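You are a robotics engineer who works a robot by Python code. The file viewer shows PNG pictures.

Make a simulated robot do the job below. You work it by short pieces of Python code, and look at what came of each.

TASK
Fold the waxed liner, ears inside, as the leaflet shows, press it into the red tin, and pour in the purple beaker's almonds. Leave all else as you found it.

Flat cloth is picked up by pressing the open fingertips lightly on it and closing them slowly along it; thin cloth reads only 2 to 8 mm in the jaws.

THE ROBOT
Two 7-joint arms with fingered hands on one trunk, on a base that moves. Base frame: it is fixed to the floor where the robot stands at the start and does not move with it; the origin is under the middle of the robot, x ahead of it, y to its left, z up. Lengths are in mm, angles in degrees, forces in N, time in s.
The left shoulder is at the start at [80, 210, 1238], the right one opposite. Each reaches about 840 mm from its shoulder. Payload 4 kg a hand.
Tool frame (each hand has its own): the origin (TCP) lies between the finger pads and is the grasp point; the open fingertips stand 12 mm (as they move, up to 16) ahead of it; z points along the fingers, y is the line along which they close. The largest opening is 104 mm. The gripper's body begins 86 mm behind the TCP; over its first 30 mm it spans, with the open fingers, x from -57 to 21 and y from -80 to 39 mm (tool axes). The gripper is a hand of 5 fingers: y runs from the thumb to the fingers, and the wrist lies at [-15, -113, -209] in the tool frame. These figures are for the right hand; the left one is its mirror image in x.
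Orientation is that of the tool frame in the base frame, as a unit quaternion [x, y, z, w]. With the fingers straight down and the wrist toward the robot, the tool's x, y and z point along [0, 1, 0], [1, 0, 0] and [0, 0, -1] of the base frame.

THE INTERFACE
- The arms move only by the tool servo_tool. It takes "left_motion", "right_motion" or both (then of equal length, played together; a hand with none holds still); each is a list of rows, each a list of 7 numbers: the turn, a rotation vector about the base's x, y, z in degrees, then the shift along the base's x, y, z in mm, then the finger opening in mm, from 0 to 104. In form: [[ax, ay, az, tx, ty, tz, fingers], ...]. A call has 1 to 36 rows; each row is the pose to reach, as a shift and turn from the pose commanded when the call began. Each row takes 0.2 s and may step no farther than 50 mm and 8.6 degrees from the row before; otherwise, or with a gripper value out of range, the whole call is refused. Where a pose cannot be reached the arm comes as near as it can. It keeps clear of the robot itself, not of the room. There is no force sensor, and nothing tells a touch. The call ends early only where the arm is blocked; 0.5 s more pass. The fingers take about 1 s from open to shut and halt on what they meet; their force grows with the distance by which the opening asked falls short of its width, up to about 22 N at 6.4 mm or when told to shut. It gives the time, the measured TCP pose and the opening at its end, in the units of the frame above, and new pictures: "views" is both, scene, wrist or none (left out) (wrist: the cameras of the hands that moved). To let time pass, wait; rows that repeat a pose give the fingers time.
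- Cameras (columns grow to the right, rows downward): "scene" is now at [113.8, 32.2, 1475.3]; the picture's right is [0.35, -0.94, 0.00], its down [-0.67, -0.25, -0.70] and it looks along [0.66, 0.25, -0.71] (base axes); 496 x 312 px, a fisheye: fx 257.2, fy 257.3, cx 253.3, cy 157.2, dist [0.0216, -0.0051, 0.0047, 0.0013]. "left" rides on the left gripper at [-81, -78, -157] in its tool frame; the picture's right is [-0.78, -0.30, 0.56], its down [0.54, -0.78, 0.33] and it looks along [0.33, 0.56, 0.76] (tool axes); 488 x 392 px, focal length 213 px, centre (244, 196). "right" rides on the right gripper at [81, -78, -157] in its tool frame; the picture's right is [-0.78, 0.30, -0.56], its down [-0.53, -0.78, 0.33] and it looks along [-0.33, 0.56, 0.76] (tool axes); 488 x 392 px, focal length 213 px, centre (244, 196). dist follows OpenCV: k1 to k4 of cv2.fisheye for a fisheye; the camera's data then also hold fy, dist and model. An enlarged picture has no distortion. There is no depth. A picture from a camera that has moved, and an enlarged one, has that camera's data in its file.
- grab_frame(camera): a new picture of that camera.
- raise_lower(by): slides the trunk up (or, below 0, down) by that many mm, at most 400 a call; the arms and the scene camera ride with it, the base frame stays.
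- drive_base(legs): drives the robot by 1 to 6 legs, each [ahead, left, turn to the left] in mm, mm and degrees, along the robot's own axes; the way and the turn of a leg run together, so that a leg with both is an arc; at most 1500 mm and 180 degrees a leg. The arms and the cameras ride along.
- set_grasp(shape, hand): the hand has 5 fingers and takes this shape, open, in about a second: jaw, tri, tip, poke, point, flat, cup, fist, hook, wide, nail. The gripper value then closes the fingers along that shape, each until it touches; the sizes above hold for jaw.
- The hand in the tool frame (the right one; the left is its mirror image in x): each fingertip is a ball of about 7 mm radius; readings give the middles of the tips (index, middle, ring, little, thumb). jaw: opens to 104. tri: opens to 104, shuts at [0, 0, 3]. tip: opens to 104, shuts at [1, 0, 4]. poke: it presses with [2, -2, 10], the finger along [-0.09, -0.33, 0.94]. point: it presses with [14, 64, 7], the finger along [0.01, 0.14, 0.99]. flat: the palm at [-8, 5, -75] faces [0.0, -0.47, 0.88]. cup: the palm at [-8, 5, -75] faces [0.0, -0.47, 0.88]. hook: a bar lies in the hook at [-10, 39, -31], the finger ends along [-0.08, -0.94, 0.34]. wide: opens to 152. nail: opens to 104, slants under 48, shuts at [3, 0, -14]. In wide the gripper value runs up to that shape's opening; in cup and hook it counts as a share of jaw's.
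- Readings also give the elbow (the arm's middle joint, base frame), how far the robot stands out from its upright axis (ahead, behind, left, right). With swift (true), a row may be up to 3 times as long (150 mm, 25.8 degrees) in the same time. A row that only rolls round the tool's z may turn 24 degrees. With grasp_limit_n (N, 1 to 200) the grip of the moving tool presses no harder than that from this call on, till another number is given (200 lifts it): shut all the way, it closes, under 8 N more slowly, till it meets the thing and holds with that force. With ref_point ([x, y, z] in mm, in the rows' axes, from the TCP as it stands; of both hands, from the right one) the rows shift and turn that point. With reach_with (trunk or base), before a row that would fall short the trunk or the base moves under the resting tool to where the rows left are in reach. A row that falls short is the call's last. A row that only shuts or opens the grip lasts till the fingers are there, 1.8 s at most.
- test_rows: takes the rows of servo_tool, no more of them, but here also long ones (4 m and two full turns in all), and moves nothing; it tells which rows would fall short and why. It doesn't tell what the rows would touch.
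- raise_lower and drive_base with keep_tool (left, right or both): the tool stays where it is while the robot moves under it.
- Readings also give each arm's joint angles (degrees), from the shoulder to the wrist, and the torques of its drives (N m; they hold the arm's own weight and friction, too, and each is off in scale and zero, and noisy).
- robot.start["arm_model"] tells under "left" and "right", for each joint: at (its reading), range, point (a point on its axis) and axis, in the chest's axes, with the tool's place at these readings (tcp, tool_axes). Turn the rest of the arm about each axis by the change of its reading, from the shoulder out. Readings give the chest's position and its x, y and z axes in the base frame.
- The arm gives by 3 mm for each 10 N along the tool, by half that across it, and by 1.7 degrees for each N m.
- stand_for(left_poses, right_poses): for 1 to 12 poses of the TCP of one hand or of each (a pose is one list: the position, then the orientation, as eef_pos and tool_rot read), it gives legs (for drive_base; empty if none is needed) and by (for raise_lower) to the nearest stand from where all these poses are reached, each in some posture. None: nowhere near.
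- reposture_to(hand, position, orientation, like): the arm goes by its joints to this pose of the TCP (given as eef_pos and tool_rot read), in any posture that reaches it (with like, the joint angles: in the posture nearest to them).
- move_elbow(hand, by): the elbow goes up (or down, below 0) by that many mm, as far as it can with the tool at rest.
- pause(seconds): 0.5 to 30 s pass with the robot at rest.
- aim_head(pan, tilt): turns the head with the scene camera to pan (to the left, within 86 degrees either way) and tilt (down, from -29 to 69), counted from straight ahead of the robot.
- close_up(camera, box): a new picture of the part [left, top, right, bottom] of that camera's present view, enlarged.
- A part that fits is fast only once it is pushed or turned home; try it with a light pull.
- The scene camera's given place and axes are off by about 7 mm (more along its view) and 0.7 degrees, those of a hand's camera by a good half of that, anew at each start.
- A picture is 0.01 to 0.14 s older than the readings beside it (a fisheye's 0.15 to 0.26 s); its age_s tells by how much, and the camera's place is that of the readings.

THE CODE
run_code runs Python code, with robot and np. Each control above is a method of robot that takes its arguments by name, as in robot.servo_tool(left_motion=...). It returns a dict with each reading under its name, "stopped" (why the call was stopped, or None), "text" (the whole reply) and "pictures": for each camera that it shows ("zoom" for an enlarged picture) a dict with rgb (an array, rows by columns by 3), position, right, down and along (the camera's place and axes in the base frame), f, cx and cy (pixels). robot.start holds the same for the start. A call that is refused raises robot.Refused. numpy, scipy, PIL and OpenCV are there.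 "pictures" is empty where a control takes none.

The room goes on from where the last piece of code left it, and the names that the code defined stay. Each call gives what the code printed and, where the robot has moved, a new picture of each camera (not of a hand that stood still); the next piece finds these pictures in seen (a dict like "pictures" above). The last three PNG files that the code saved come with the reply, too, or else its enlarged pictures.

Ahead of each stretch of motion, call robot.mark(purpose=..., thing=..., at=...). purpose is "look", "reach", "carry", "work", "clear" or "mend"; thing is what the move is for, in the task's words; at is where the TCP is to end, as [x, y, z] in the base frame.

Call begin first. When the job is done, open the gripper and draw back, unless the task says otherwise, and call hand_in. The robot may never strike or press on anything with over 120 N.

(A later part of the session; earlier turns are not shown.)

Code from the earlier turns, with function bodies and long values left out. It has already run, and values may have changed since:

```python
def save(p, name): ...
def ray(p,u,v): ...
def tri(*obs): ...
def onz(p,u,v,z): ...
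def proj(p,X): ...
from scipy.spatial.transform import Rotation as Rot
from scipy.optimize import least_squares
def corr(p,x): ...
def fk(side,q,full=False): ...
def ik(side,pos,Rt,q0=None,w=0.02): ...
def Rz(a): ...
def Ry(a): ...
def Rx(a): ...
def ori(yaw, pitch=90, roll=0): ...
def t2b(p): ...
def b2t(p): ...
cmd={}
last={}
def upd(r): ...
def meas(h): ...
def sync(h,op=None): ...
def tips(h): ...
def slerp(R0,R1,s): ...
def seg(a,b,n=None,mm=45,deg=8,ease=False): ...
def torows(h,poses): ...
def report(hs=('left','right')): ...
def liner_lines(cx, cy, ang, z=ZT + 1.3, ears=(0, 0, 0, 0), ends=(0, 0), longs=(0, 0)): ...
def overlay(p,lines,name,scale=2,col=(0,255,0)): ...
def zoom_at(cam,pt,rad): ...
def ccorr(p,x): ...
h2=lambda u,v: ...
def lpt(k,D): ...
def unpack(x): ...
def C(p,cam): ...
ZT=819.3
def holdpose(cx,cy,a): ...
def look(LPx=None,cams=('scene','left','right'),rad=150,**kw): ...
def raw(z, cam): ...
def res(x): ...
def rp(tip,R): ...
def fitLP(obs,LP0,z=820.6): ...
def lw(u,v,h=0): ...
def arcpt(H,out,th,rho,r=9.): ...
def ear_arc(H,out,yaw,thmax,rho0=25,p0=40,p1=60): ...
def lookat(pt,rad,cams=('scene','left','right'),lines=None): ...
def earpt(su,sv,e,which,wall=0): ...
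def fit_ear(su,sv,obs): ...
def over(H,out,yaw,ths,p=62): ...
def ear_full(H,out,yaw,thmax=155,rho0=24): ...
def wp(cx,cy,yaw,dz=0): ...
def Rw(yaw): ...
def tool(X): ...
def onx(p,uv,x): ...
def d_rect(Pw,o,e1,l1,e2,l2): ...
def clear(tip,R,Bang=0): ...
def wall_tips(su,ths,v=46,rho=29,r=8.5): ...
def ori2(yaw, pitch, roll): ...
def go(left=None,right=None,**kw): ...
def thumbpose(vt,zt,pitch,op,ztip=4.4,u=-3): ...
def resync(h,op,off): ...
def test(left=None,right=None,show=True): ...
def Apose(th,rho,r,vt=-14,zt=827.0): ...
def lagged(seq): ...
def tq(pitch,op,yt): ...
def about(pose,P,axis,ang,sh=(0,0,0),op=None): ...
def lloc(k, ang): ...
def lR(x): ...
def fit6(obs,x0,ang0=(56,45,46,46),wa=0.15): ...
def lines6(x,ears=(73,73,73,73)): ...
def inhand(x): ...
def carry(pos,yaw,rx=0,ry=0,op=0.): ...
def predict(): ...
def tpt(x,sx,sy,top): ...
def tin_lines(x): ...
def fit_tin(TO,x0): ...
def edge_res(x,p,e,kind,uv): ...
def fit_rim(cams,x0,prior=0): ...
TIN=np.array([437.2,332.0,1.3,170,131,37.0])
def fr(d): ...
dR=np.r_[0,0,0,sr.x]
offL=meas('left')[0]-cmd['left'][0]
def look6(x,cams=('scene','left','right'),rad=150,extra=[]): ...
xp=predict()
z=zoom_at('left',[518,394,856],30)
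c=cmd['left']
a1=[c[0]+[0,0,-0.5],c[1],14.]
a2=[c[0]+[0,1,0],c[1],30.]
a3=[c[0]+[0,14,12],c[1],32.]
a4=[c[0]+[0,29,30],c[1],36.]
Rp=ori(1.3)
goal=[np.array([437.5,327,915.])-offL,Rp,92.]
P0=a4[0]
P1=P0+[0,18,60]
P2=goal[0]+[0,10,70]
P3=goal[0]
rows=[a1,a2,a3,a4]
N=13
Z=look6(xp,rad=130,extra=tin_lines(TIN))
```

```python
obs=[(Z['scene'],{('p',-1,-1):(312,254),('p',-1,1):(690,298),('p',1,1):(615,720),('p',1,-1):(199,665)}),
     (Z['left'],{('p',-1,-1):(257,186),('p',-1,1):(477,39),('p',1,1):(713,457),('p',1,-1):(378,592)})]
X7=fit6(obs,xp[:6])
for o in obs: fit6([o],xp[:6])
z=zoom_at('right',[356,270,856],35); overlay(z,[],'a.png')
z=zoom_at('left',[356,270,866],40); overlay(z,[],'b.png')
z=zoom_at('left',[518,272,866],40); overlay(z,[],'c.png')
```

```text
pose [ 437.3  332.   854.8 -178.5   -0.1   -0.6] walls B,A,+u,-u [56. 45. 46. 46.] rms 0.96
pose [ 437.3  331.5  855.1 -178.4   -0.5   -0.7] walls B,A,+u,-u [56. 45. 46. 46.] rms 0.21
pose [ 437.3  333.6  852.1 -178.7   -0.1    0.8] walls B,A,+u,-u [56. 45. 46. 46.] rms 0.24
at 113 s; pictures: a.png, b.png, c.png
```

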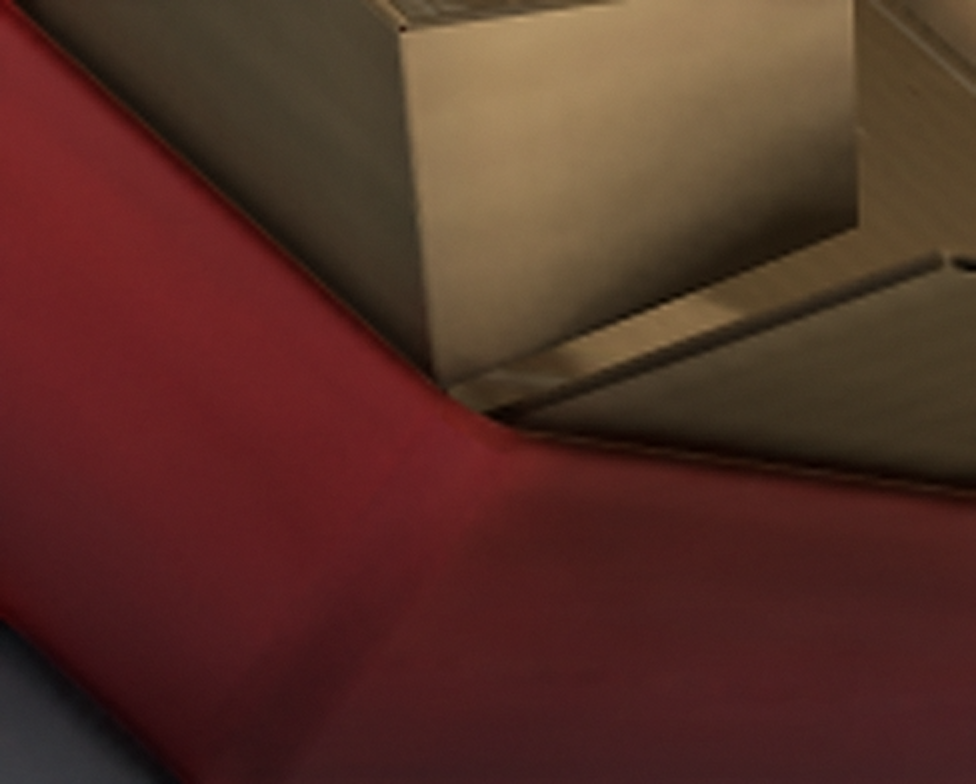

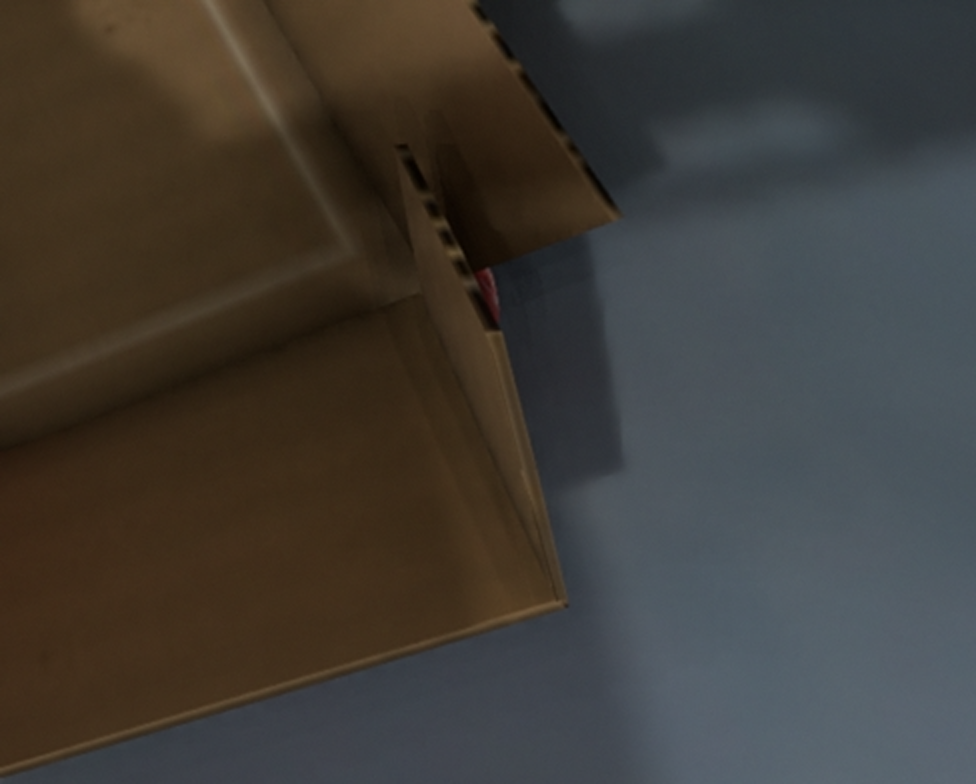

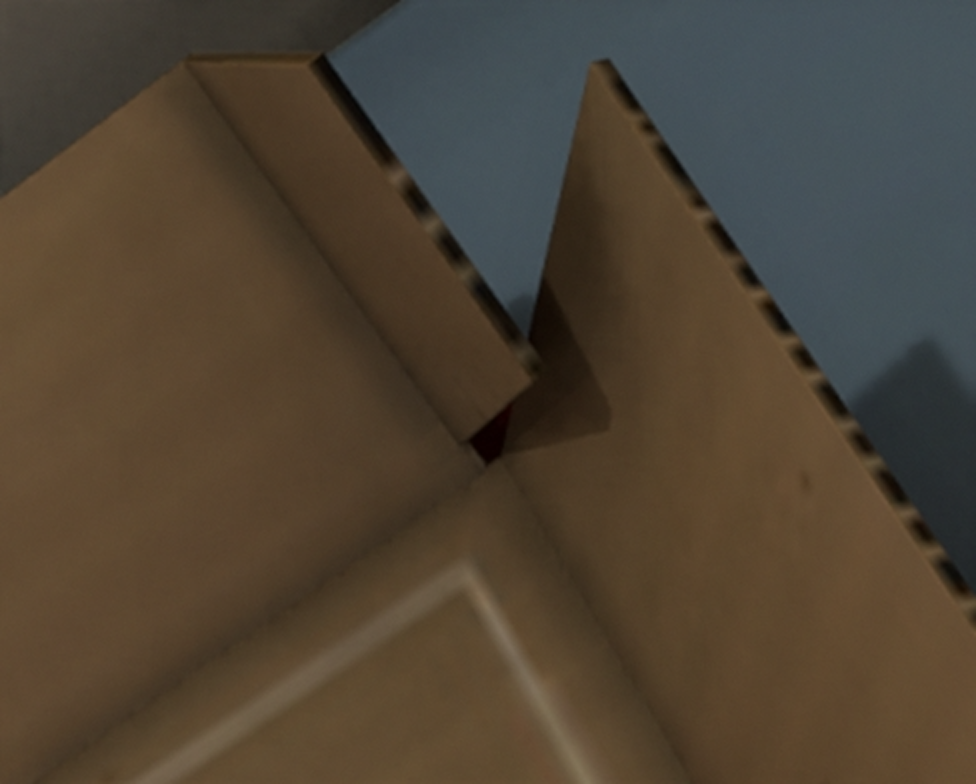

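```python
offL=np.array([-2.2,-2.2,1.0])
def Pz(z,op=92.): return [np.array([437.8,330.5,z])-offL,Rp,op]
rows=[Pz(z) for z in (900,882,871,867,864,861,858,855,852)]
assert test(left=rows)
robot.mark(purpose='work',thing='waxed liner (press it into the red tin)',at=t2b(Pz(835)[0]).tolist())
r=go(left=rows,views='none')
xq=X7.copy(); xq[2]=842; xq[6:]=80
Z=look6(xq,rad=120,extra=tin_lines(TIN))
for cam,nm in zip(('scene','left','right'),('a.png','b.png','c.png')):
    overlay(Z[cam],[],nm)
```

```text
every row is in reach
t 114.8
left pos [438.3 332.2 852.3] err [-1.7 -0.5  1.3] rot err [-0.2 -0.4 -0.3] open 92.1 q [-3.6, 35.3, -7.9, 55.1, -3.8, -53.5, 14.0] tau [0.34, 9.06, -0.17, 6.05, 0.12, 0.48, -0.01]
   tips [[491.0, 327.4, 848.7], [492.2, 344.7, 848.3], [491.4, 360.5, 852.5], [490.0, 375.9, 869.1], [384.5, 331.1, 849.2]]
at 115 s; pictures: scene, left, a.png, b.png, c.png
```

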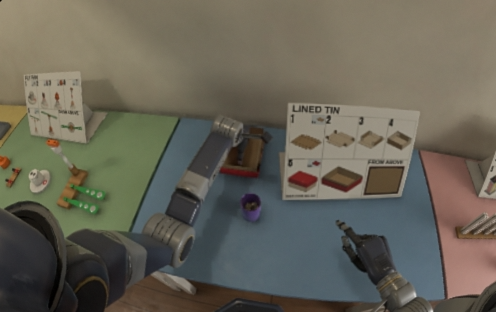

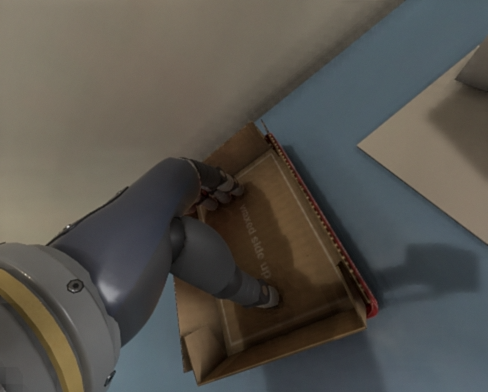

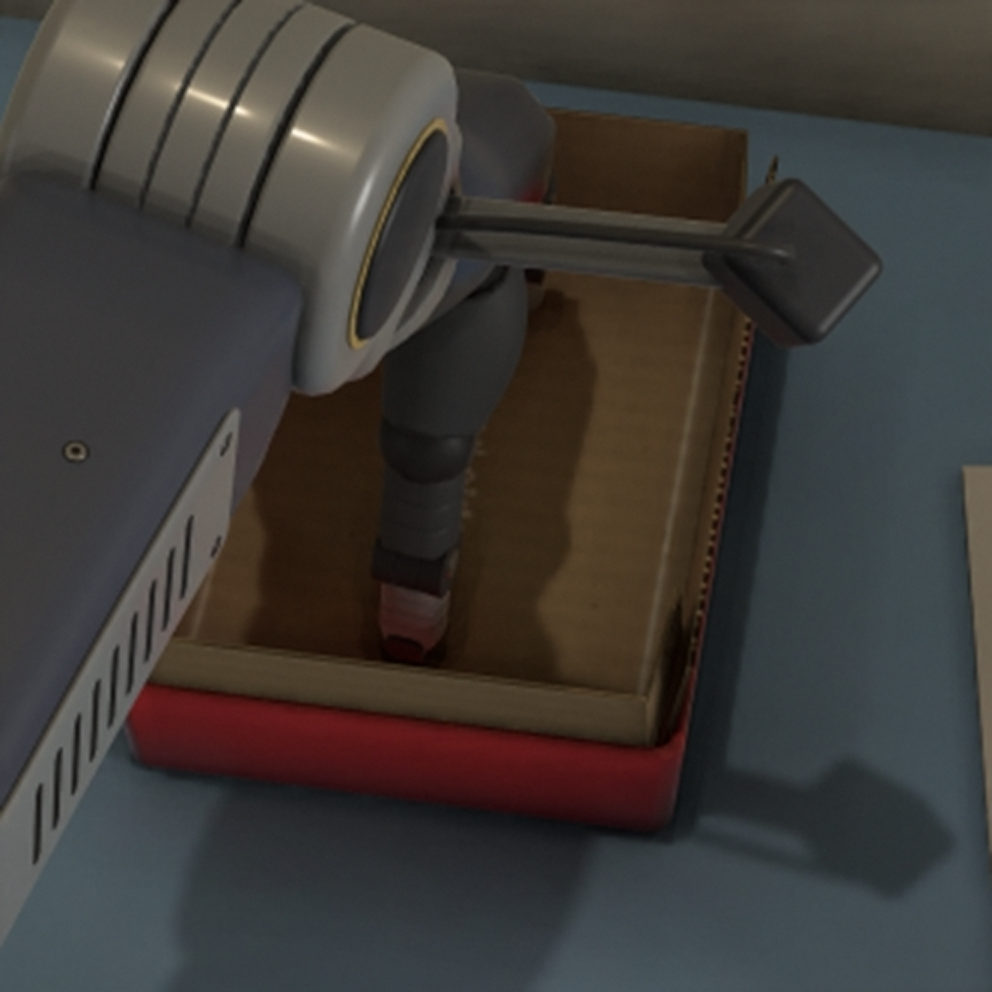

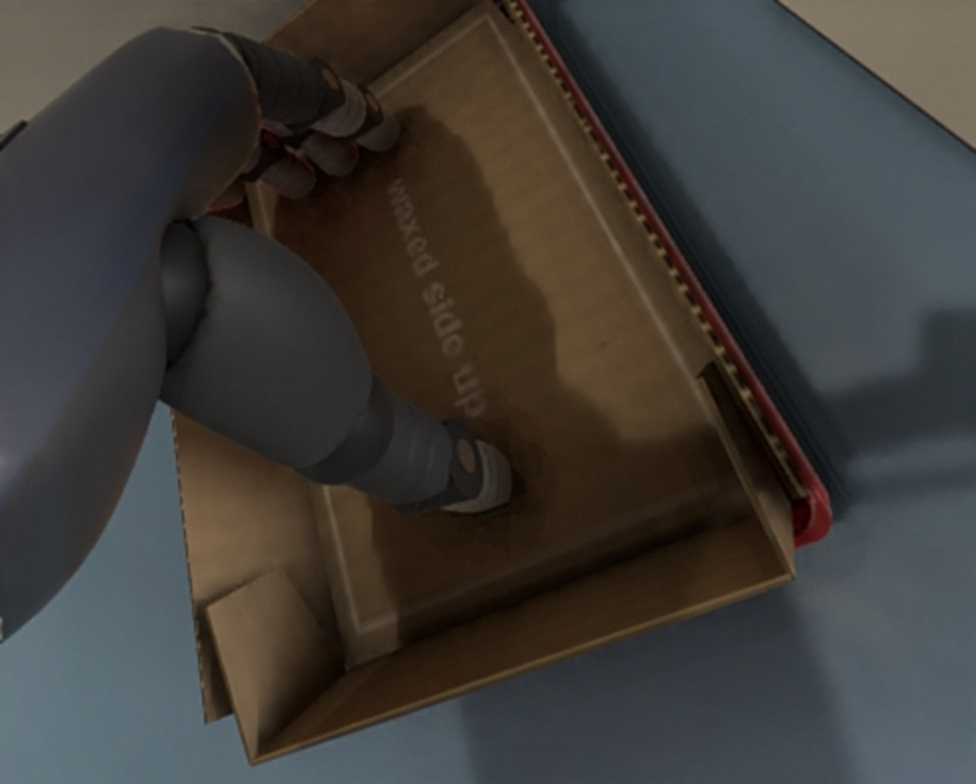

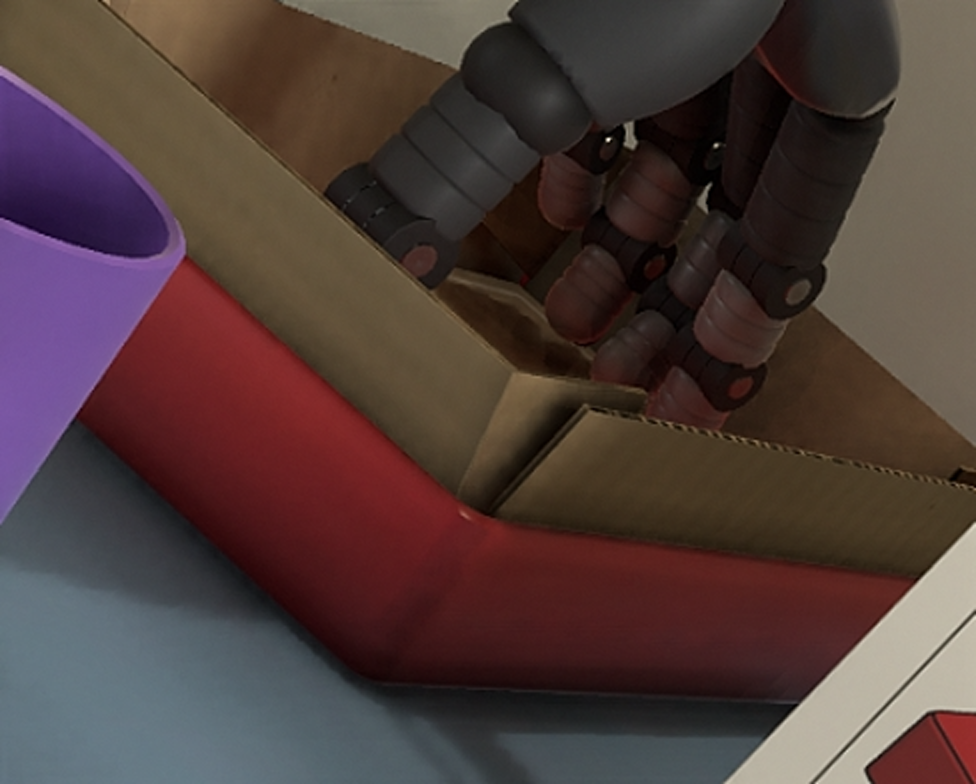

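```python
rows=[Pz(z) for z in (848,843.5,839,836,833.5,831.5)]
assert test(left=rows)
robot.mark(purpose='work',thing='waxed liner (press it home in the red tin)',at=t2b(Pz(832)[0]).tolist())
r=go(left=rows,views='none')
xq=X7.copy(); xq[2]=823; xq[6:]=87
Z=look6(xq,rad=120,extra=tin_lines(TIN))
for cam,nm in zip(('scene','left','right'),('a.png','b.png','c.png')):
    overlay(Z[cam],[],nm)
```

```text
every row is in reach
t 116.2
left pos [438.2 332.2 836.5] err [-1.8 -0.5  6. ] rot err [-0.1 -0.9 -0.3] open 90.7 q [-3.7, 35.1, -7.9, 52.0, -4.1, -49.8, 14.6] tau [1.19, 7.26, -0.2, 3.94, 0.13, 0.1, -0.07]
   tips [[490.9, 327.5, 833.3], [490.2, 344.6, 833.3], [491.3, 360.6, 837.2], [489.7, 375.9, 853.8], [384.4, 331.1, 833.0]]
at 116 s; pictures: scene, left, a.png, b.png, c.png
```

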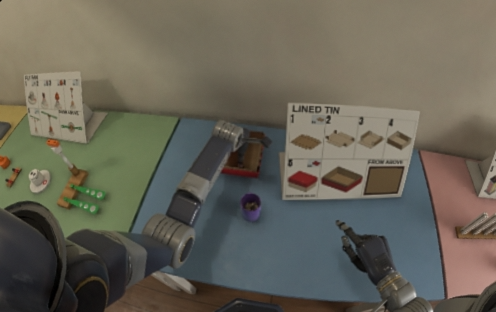

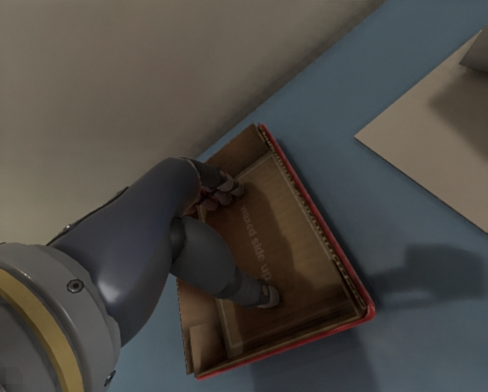

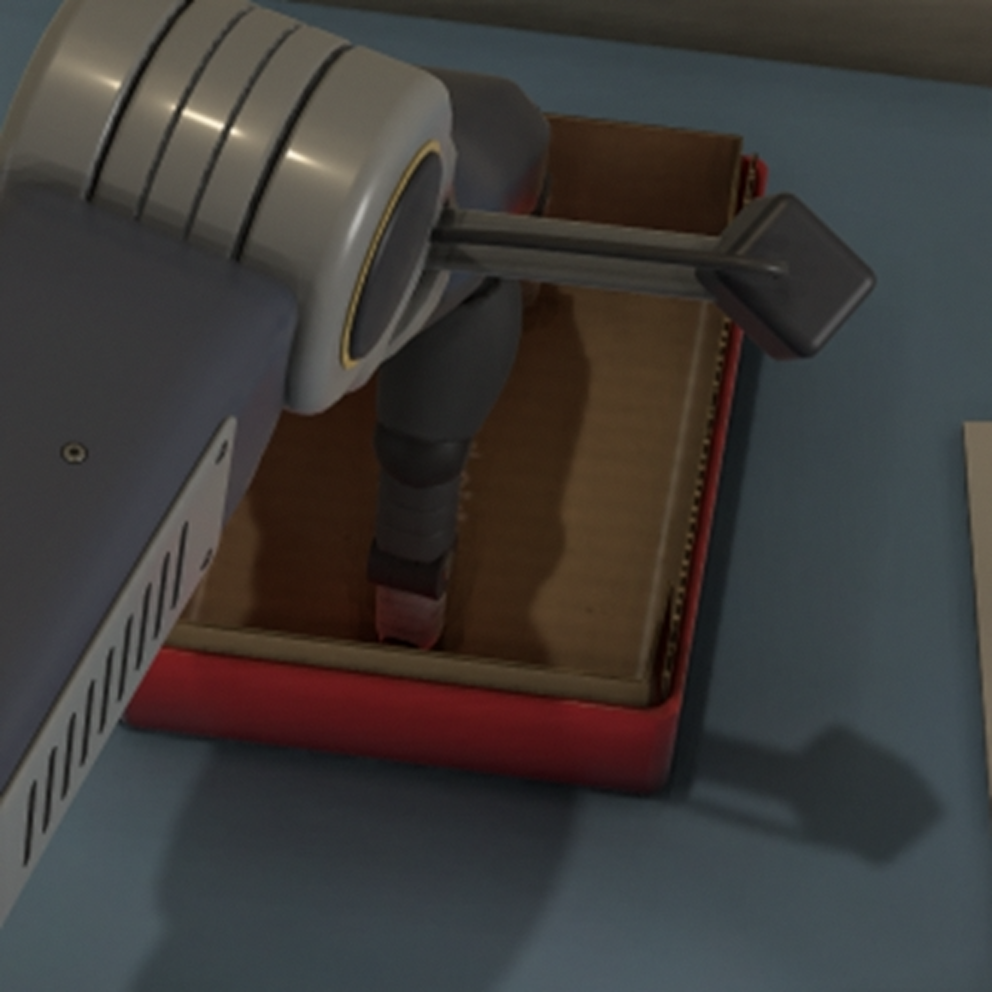

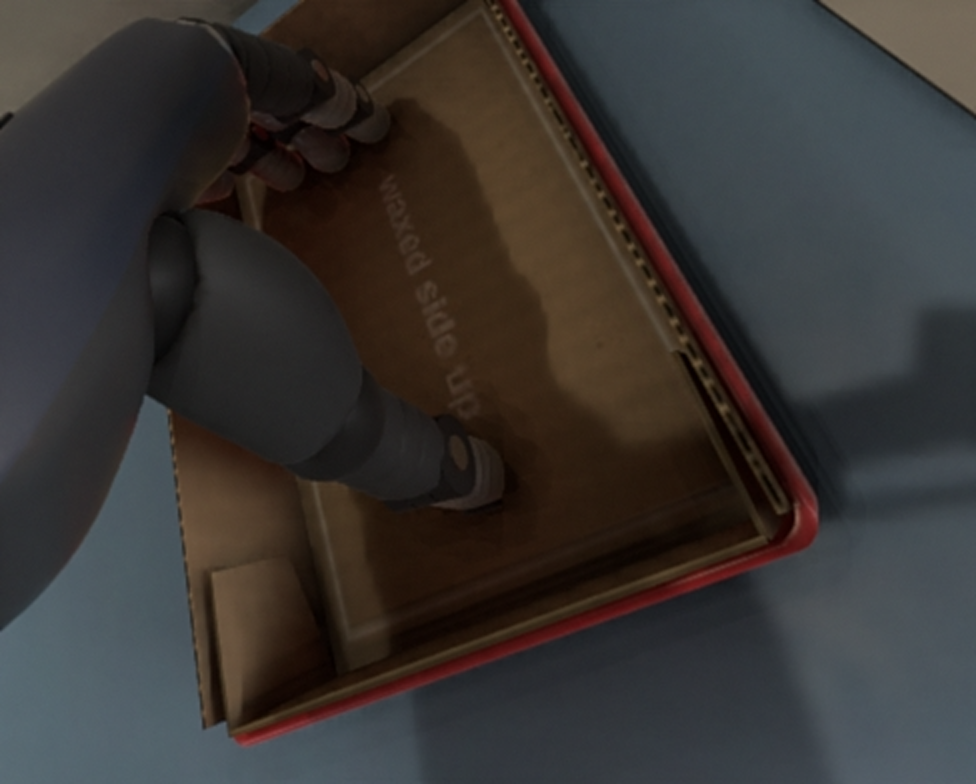

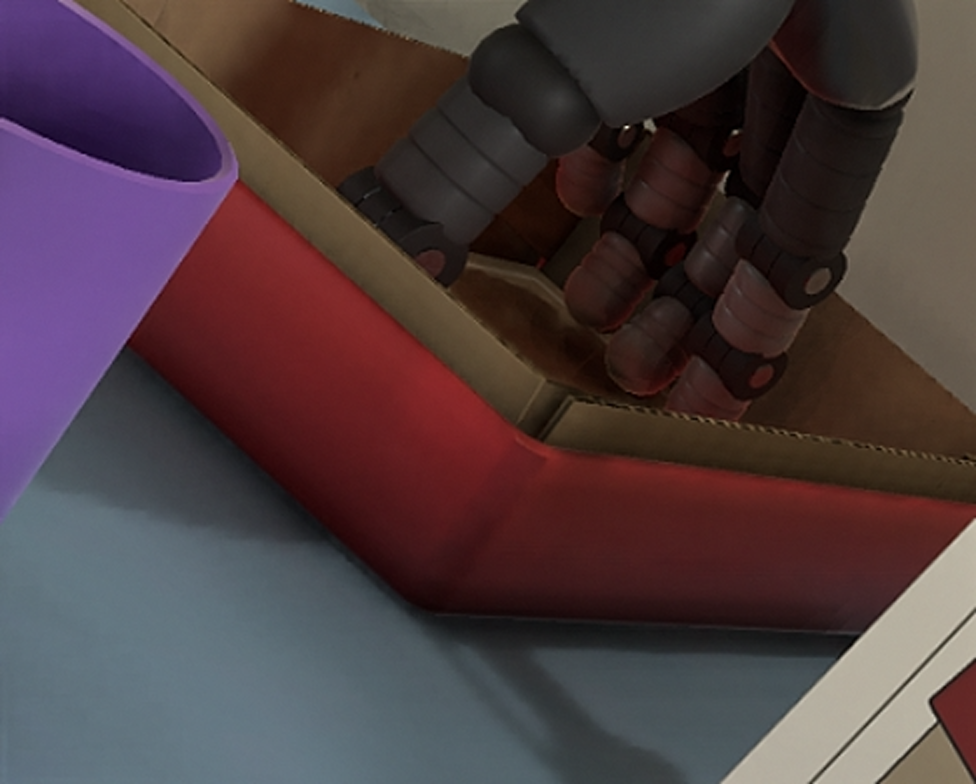

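```python
z=robot.close_up(camera='scene',box=[280,152,368,204])['pictures']['zoom']; overlay(z,[],'a.png')
z=robot.close_up(camera='scene',box=[335,152,412,204])['pictures']['zoom']; overlay(z,[],'b.png')
zr=ccorr(C(zoom_at('right',[375,275,850],60),'right'),dR); overlay(zr,[],'c.png')
```

```text
at 116 s; pictures: a.png, b.png, c.png
```

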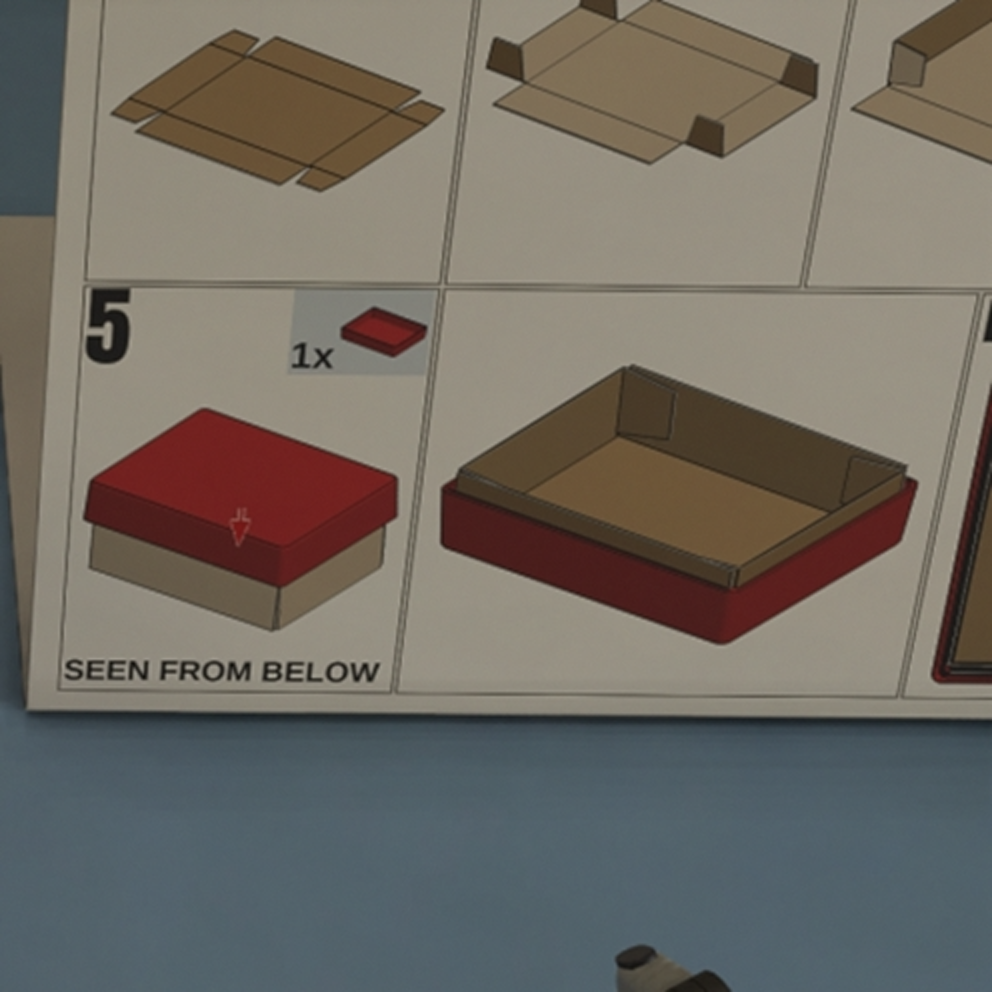

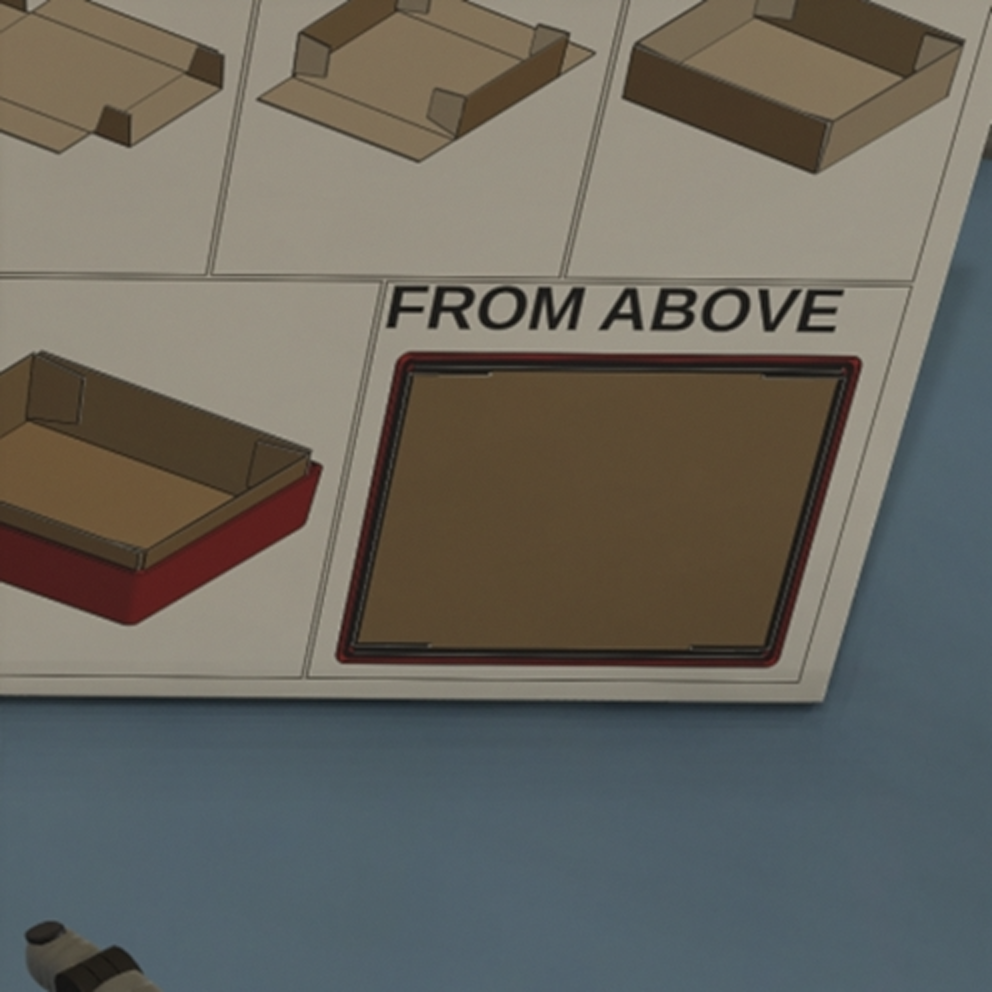

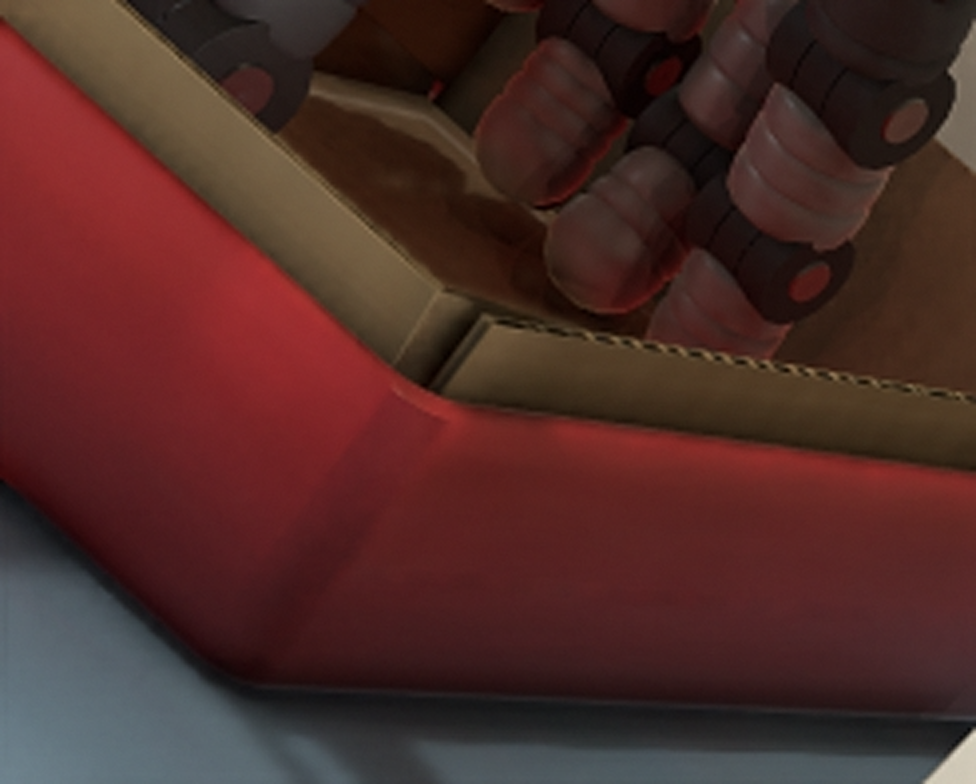

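```python
zs=C(zoom_at('scene',[224,266,865],70),'scene')
zr=ccorr(C(zoom_at('right',[224,266,865],75),'right'),dR)
def circ(c,r,z): return [[c[0]+r*np.cos(a),c[1]+r*np.sin(a),z] for a in np.linspace(0,2*np.pi,49)]
L=[circ((224,266),29,899),circ((224,266),25,ZT)]
overlay(zs,L,'a.png'); overlay(zr,L,'b.png'); overlay(zs,[],'c.png')
print(robot.start['arm_model']['left'])
print({k:v for k,v in last.items() if k not in('pictures','text')})
```

```text
{'at': [51.82, 17.49, 6.35, 123.2, 32.29, -115.22, -37.56], 'range': [[-107.0, 107.0], [-66.0, 124.0], [-147.0, 147.0], [2.0, 147.0], [-164.0, 164.0], [-115.0, 115.0], [-172.0, 172.0]], 'point': [[77.7, 208.4, 70.5], [77.8, 208.5, 0.5], [94.7, 229.9, -85.3], [124.1, 263.5, -291.5], [145.7, 303.4, -204.6], [209.8, 415.7, -46.8], [252.1, 415.8, -102.6]], 'axis': [[-0.0018, -0.0012, 1.0], [0.7861, -0.6182, 0.0006], [-0.1875, -0.2374, 0.9531], [0.8464, -0.5315, 0.0341], [-0.3145, -0.5504, -0.7734], [0.4859, -0.7932, 0.3669], [-0.6037, -0.0011, 0.7972]], 'slides': [False, False, False, False, False, False, False], 'tcp': [323.8, 401.0, -255.8], 'tool_axes': [[0.0, 1.0, 0.0014], [1.0, 0.0, 0.0024], [0.0024, 0.0014, -1.0]]}
{'stopped': None, 'time_s': 116.2, 'left_eef_pos': [845.9, 701.0, 836.5], 'left_tool_rot': [0.551, 0.834, 0.006, 0.005], 'left_opening': 90.7, 'left_shape': 'wide', 'left_fingertips': [[-5.7, 52.6, 4.0], [11.5, 52.2, 4.0], [27.4, 53.6, 0.1], [42.7, 52.6, -16.6], [-0.1, -53.8, 2.7]], 'left_joint angles': [-3.7, 35.1, -7.9, 52.0, -4.1, -49.8, 14.6], 'left_joint torques': [1.19, 7.26, -0.2, 3.94, 0.13, 0.1, -0.07], 'left_elbow': [440.0, 607.9, 1040.6], 'right_eef_pos': [674.6, 280.0, 938.1], 'right_tool_rot': [0.312, 0.888, 0.32, 0.109], 'right_opening': 96.1, 'right_shape': 'point', 'right_fingertips': [[14.2, 63.5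, -0.4], [-9.2, -7.2, -57.0], [-25.3, -9.9, -62.7], [-37.8, -10.7, -66.2], [18.1, 29.9, -26.9]], 'right_joint angles': [-63.2, -66.6, 25.6, 113.3, -141.1, -23.9, 172.8], 'right_joint torques': [1.1, -7.83, 2.43, 7.15, 0.0, -1.48, 0.16], 'right_elbow': [414.6, -110.6, 1193.8], 'trunk travel left (down, up)': [-673.0, 167.0], 'robot x, y, heading': [295.1, 333.9, 21.9], 'stands out': [723.0, 270.0, 277.0, 535.0], 'chest position': [295.3, 332.6, 1296.9], 'chest axes': [[0.9278, 0.3731, -0.0006], [-0.3731, 0.9278, 0.001], [0.0009, -0.0007, 1.0]], 'head pan, tilt': [10.0, 52.0], "left joints allow a turn about the tool's z of": [70.0, -60.0], "right joints allow a turn about the tool's z of": [50.0, 0.0], 'right hand out of reach, approached as far as the arm can': 'row 6 (row 6: joint 2, 7 at its end (1 is at the shoulder); short by 14.0 mm and 1.0 degrees)'}
at 116 s; pictures: a.png, b.png, c.png
```

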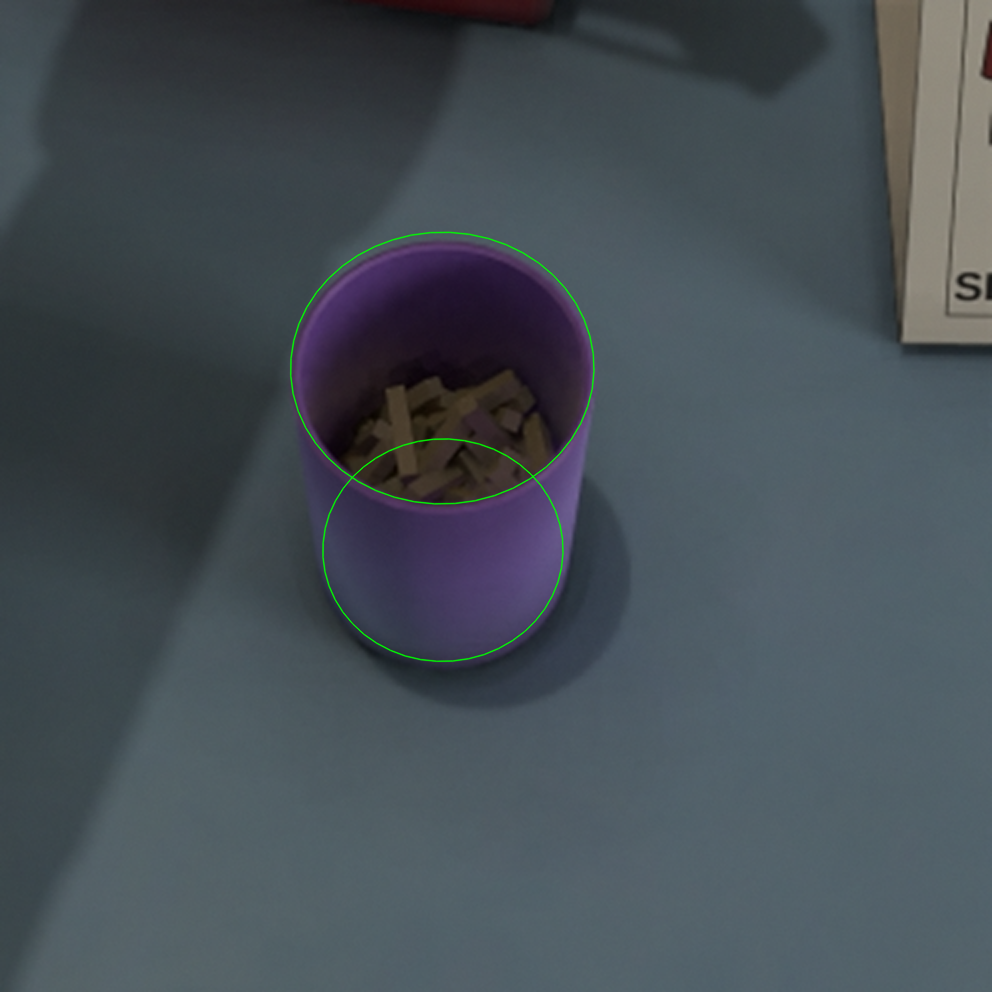

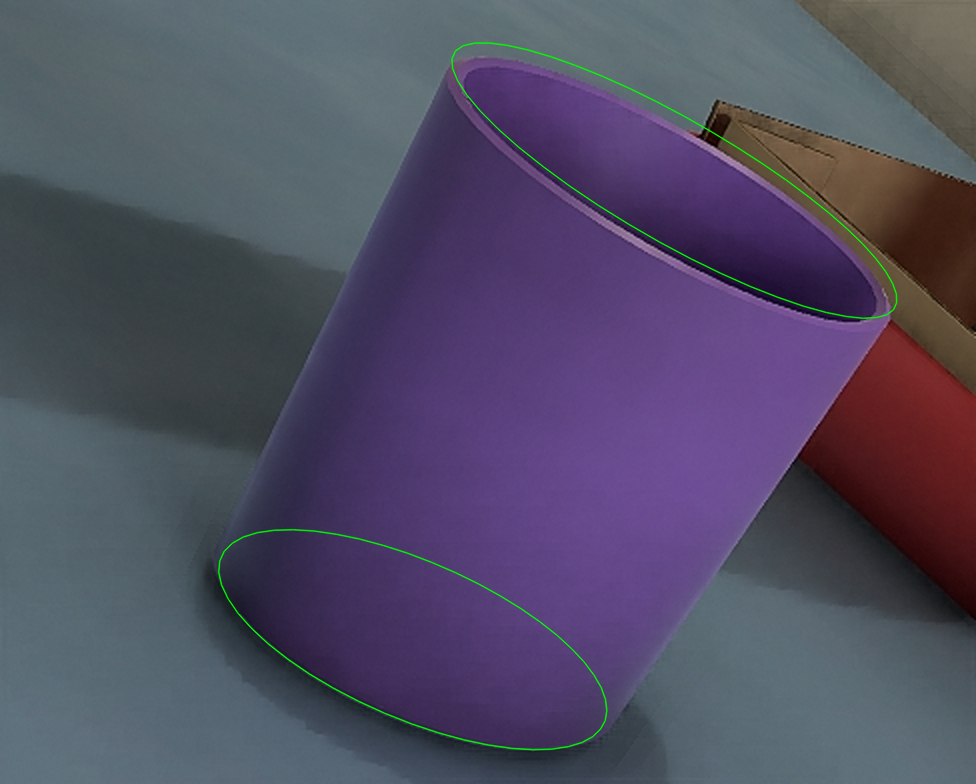

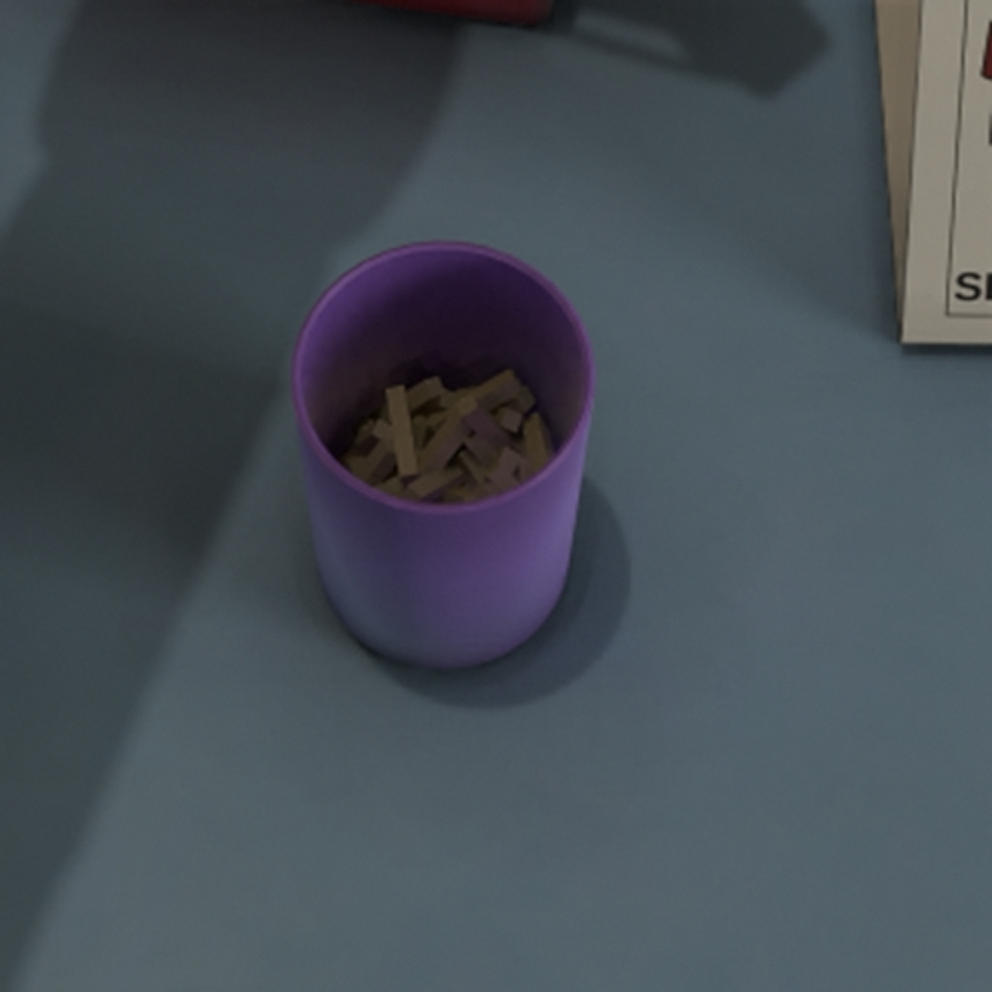

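```python
topS=[(443,240),(293,378),(443,511),(596,375),(340,277),(550,281),(340,476),(550,474)]
botS=[(443,666),(350,625),(540,628)]
topR=[(447,78),(480,57),(600,86),(750,165),(870,262),(891,312),(850,329),(750,304),(620,247),(500,160)]
botR=[(215,565),(300,675),(450,742),(540,753),(610,725)]
def cres(p,pts,c,r,z):
    an=np.linspace(0,2*np.pi,721); P=np.array([proj(p,t2b(np.array([c[0]+r*np.cos(a),c[1]+r*np.sin(a),z]))) for a in an[::2]])
    out=[]
    for uv in pts:
        q=h2(*uv); i=np.argmin(np.linalg.norm(P-q,axis=1)); t=P[(i+1)%360]-P[(i-1)%360]; t/=np.linalg.norm(t); out.append(np.cross(t,q-P[i]))
    return out
f=lambda x: np.r_[cres(zs,topS,x[:2],x[2],x[3]),cres(zr,topR,x[:2],x[2],x[3]),cres(zs,botS,x[:2],x[4],ZT),cres(zr,botR,x[:2],x[4],ZT)]
s=least_squares(f,[224,266,29,897,26],diff_step=1e-4); BK=s.x; print(BK,np.sqrt(np.mean(s.fun**2)))
def Rside(psi,p):
    psi,p=np.radians([psi,p]); z=np.array([np.cos(p)*np.cos(psi),np.cos(p)*np.sin(psi),-np.sin(p)]); y=np.array([-np.sin(psi),np.cos(psi),0]); return np.c_[np.cross(y,z),y,z]
def hand_sph(op):
    h=op/2; S=[]
    for x,dz in ((-6,4),(11,4),(28,0),(43,-17)):
        S+=[(x,h+7,dz,8),(x,h+14,dz-20,10),(x,max(h+14,45),dz-48,11),(x,35,-85,14)]
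    S+=[(0,-h-8,3,9),(0,-h-15,-22,12),(0,-max(h+10,52),-52,15),(3,-52,-85,24),(20,-20,-105,40),(15,-50,-125,40),(15,-80,-165,42),(15,-113,-209,55),(-81,-78,-157,30),(-45,-78,-160,18)]
    return np.array(S,float)
def d_box(p,lo,hi): 
    d=np.maximum(np.maximum(lo-p,p-hi),0); return np.linalg.norm(d,axis=-1)
tlo=np.array([437.2-87,332-68,ZT]); thi=np.array([437.2+87,332+68,867])
def clear(pose,beaker=False):
    S=hand_sph(pose[2]); P=S[:,:3]@pose[1].T+pose[0]+offL; r=S[:,3]
    o={'table':(P[:,2]-r-ZT).min(),'tin':(d_box(P,tlo,thi)-r).min(),'leaf':(d_box(P,np.array([285,-200,ZT]),np.array([520,205,1090]))-r).min(),'wall':(610-P[:,0]-r).min()}
    if beaker:
        dr=np.maximum(np.linalg.norm(P[:,:2]-BK[:2],axis=1)-BK[2],0); dz=np.maximum(P[:,2]-BK[3],0); o['beaker']=(np.hypot(dr,dz)-r).min()
    return {k:int(round(v)) for k,v in o.items()}
for psi in (-50,-60,-70,-80):
    Rg=Rside(psi,27); g=[np.array([BK[0],BK[1],869.])-offL,Rg,88.]
    print(psi,clear(g,True))
    rr=robot.test_rows(left_motion=torows('left',[Pz(930),g])); print(rr['text'][:600])
```

```text
[223.4 265.2  29.1 897.2  25.5] 1.4606340752404083
-50 {'table': 11, 'tin': 76, 'leaf': 82, 'wall': 335, 'beaker': 14}
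every row is in reach
left fingertips at the last pose, as now bent (base frame): [[701.0, 604.0, 872.0], [694.0, 606.0, 857.0], [685.0, 613.0, 844.0], [665.0, 623.0, 838.0], [648.0, 511.0, 867.0]]
-60 {'table': 11, 'tin': 72, 'leaf': 74, 'wall': 331, 'beaker': 14}
every row is in reach
left fingertips at the last pose, as now bent (base frame): [[709.0, 598.0, 872.0], [702.0, 602.0, 857.0], [694.0, 609.0, 844.0], [676.0, 623.0, 838.0], [640.0, 515.0, 867.0]]
-70 {'table': 11, 'tin': 68, 'leaf': 65, 'wall': 326, 'beaker': 14}
every row is in reach
left fingertips at the last pose, as now bent (base frame): [[715.0, 591.0, 872.0], [709.0, 596.0, 857.0], [702.0, 605.0, 844.0], [687.0, 621.0, 838.0], [633.0, 522.0, 867.0]]
-80 {'table': 11, 'tin': 63, 'leaf': 56, 'wall': 321, 'beaker': 14}
every row is in reach
left fingertips at the last pose, as now bent (base frame): [[719.0, 583.0, 872.0], [714.0, 589.0, 857.0], [709.0, 599.0, 844.0], [698.0, 617.0, 838.0], [627.0, 529.0, 867.0]]
at 116 s; pictures: scene
```

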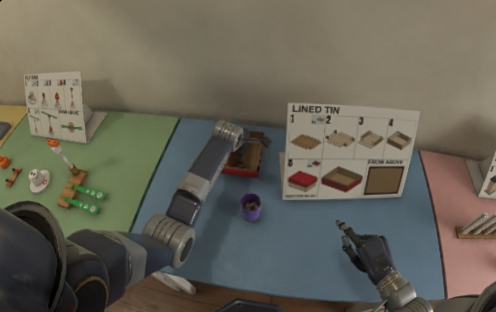

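```python
PSI,PIT=-66,27
Rg=Rside(PSI,PIT); ZG=869.
hd=np.array([np.cos(np.radians(PSI)),np.sin(np.radians(PSI)),0])
pg=np.array([BK[0],BK[1],ZG])+hd*1.0
G=[pg-offL,Rg,88.]
# beaker in the tool frame
def set_inhand(pt,Rt,base,axis=np.array([0,0,1.])):
    global b0,ba
    b0=Rt.T@(np.array(base)-pt); ba=Rt.T@axis
set_inhand(pg,Rg,[BK[0],BK[1],ZT])
HB=BK[3]-ZT
fT=-np.array([15,-113,-209.]); fT/=np.linalg.norm(fT)
def bk(pose):
    p=pose[0]+offL; a=pose[1]@ba; b=p+pose[1]@b0; top=b+a*HB
    dn=np.array([0,0,-1.])+a*a[2]; n=np.linalg.norm(dn); dn=dn/n if n>1e-6 else np.array([-1.,0,0])
    return dict(a=a,b=b,top=top,lip=top+dn*BK[2],heel=b+dn*BK[4],tilt=np.degrees(np.arccos(np.clip(a[2],-1,1))),head=np.degrees(np.arctan2(a[1],a[0])))
f0=Rg@fT; print('forearm',f0,np.degrees(np.arctan2(f0[1],f0[0])),np.degrees(np.arcsin(-f0[2])))
for ph in range(20,171,15):
    R=Rot.from_rotvec(f0*np.radians(ph)).as_matrix()@Rg
    k=bk([-offL,R,57]); S=hand_sph(57); P=S[:,:3]@R.T-k['lip']
    print(ph,round(k['tilt']),round(k['head']),'tcp',(-k['lip']).round(0),'heel',(k['heel']-k['lip']).round(0),'low',(P[:,2]-S[:,3]).min().round(0),np.argmin(P[:,2]-S[:,3]),'thumb',P[16:20].round(0).tolist(),'cam',P[-2].round(0))
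```

```text
forearm [ 0.8 -0.5 -0.3] -35.65526998489308 20.024551160175267
20 19 -129 tcp [ 23.  27. -17.] heel [ 18.  22. -73.] low -39.0 12 thumb [[-9.0, 16.0, -29.0], [-25.0, 32.0, -16.0], [-44.0, 51.0, -1.0], [-56.0, 77.0, 16.0]] cam [-110.   68.  116.]
35 33 -132 tcp [27. 29. -8.] heel [ 30.  34. -63.] low -35.0 16 thumb [[-5.0, 23.0, -26.0], [-21.0, 38.0, -12.0], [-41.0, 56.0, 4.0], [-53.0, 79.0, 24.0]] cam [-122.   56.  112.]
50 47 -135 tcp [29. 28.  1.] heel [ 42.  42. -51.] low -30.0 16 thumb [[0.0, 29.0, -21.0], [-17.0, 43.0, -7.0], [-37.0, 59.0, 10.0], [-51.0, 79.0, 32.0]] cam [-134.   47.  104.]
65 61 -138 tcp [29. 25. 11.] heel [ 52.  47. -35.] low -24.0 16 thumb [[4.0, 34.0, -15.0], [-14.0, 46.0, -0.0], [-35.0, 61.0, 17.0], [-51.0, 77.0, 41.0]] cam [-145.   41.   92.]
80 74 -142 tcp [28. 21. 20.] heel [ 60.  47. -18.] low -16.0 16 thumb [[8.0, 37.0, -7.0], [-11.0, 48.0, 7.0], [-34.0, 61.0, 24.0], [-51.0, 74.0, 49.0]] cam [-155.   39.   79.]
95 88 -146 tcp [25. 16. 27.] heel [65. 43.  0.] low -7.0 16 thumb [[10.0, 38.0, 2.0], [-10.0, 48.0, 15.0], [-34.0, 60.0, 31.0], [-54.0, 70.0, 56.0]] cam [-163.   41.   64.]
110 101 -152 tcp [20. 10. 33.] heel [67. 36. 18.] low 2.0 16 thumb [[11.0, 38.0, 11.0], [-10.0, 48.0, 24.0], [-35.0, 59.0, 38.0], [-58.0, 66.0, 61.0]] cam [-169.   47.   49.]
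125 113 -159 tcp [14.  5. 37.] heel [66. 25. 34.] low 4.0 24 thumb [[11.0, 37.0, 20.0], [-11.0, 46.0, 31.0], [-37.0, 57.0, 45.0], [-62.0, 62.0, 65.0]] cam [-172.   57.   34.]
140 124 -169 tcp [ 8.  1. 39.] heel [61. 12. 46.] low -7.0 24 thumb [[9.0, 36.0, 29.0], [-13.0, 45.0, 39.0], [-40.0, 56.0, 51.0], [-68.0, 59.0, 68.0]] cam [-171.   72.   23.]
155 133 177 tcp [ 1. -0. 40.] heel [54. -3. 56.] low -15.0 24 thumb [[7.0, 36.0, 38.0], [-16.0, 45.0, 46.0], [-43.0, 56.0, 56.0], [-73.0, 59.0, 70.0]] cam [-167.   91.   15.]
170 139 159 tcp [-2.  1. 40.] heel [ 45. -18.  61.] low -19.0 24 thumb [[6.0, 36.0, 46.0], [-17.0, 46.0, 53.0], [-45.0, 58.0, 61.0], [-76.0, 61.0, 71.0]] cam [-158.  112.   11.]
at 116 s; pictures: none, as the robot has not moved
```

```python
def bez(P,s):
    P=[np.array(p,float) for p in P]
    while len(P)>1: P=[(1-s)*a+s*b for a,b in zip(P[:-1],P[1:])]
    return P[0]
zg=Rg[:,2]
PRE=[G[0]-zg*62,Rg,92.]
rows=[Pz(842),Pz(868),Pz(900)]
P0=rows[-1][0]
ctrl=[P0,P0+[-5,5,110],PRE[0]-zg*110+[20,-20,10],PRE[0]]
ang=np.degrees(Rot.from_matrix(Rg@Rp.T).magnitude()); N=int(np.ceil(ang/8.2))+1; print(ang,N)
for i in range(1,N+1):
    s=i/N; rows.append([bez(ctrl,s),slerp(Rp,Rg,min(1,i/(N-1))),92.])
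pv=cmd['left'][0]
for r_ in rows:
    print(r_[0].round(0),round(np.linalg.norm(r_[0]-pv)),clear(r_,True)); pv=r_[0]
test(left=rows)
```

```text
66.56702215099838 10
[440. 333. 841.] 10 {'table': 11, 'tin': -12, 'leaf': 13, 'wall': 101, 'beaker': 120}
[440. 333. 867.] 26 {'table': 37, 'tin': -9, 'leaf': 13, 'wall': 101, 'beaker': 125}
[440. 333. 899.] 32 {'table': 69, 'tin': 21, 'leaf': 13, 'wall': 101, 'beaker': 127}
[432. 335. 927.] 30 {'table': 96, 'tin': 48, 'leaf': 32, 'wall': 111, 'beaker': 128}
[412. 340. 947.] 28 {'table': 114, 'tin': 67, 'leaf': 57, 'wall': 131, 'beaker': 118}
[383. 345. 958.] 31 {'table': 125, 'tin': 77, 'leaf': 83, 'wall': 161, 'beaker': 102}
[349. 349. 963.] 35 {'table': 126, 'tin': 79, 'leaf': 107, 'wall': 196, 'beaker': 84}
[312. 353. 961.] 37 {'table': 122, 'tin': 74, 'leaf': 125, 'wall': 234, 'beaker': 69}
[277. 354. 955.] 36 {'table': 112, 'tin': 71, 'leaf': 134, 'wall': 271, 'beaker': 58}
[245. 352. 944.] 34 {'table': 98, 'tin': 78, 'leaf': 146, 'wall': 304, 'beaker': 52}
[220. 346. 930.] 29 {'table': 79, 'tin': 90, 'leaf': 145, 'wall': 330, 'beaker': 49}
[205. 334. 914.] 25 {'table': 57, 'tin': 98, 'leaf': 138, 'wall': 347, 'beaker': 45}
[204. 317. 896.] 25 {'table': 39, 'tin': 95, 'leaf': 122, 'wall': 348, 'beaker': 34}
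every row is in reach
at 116 s; pictures: scene
```

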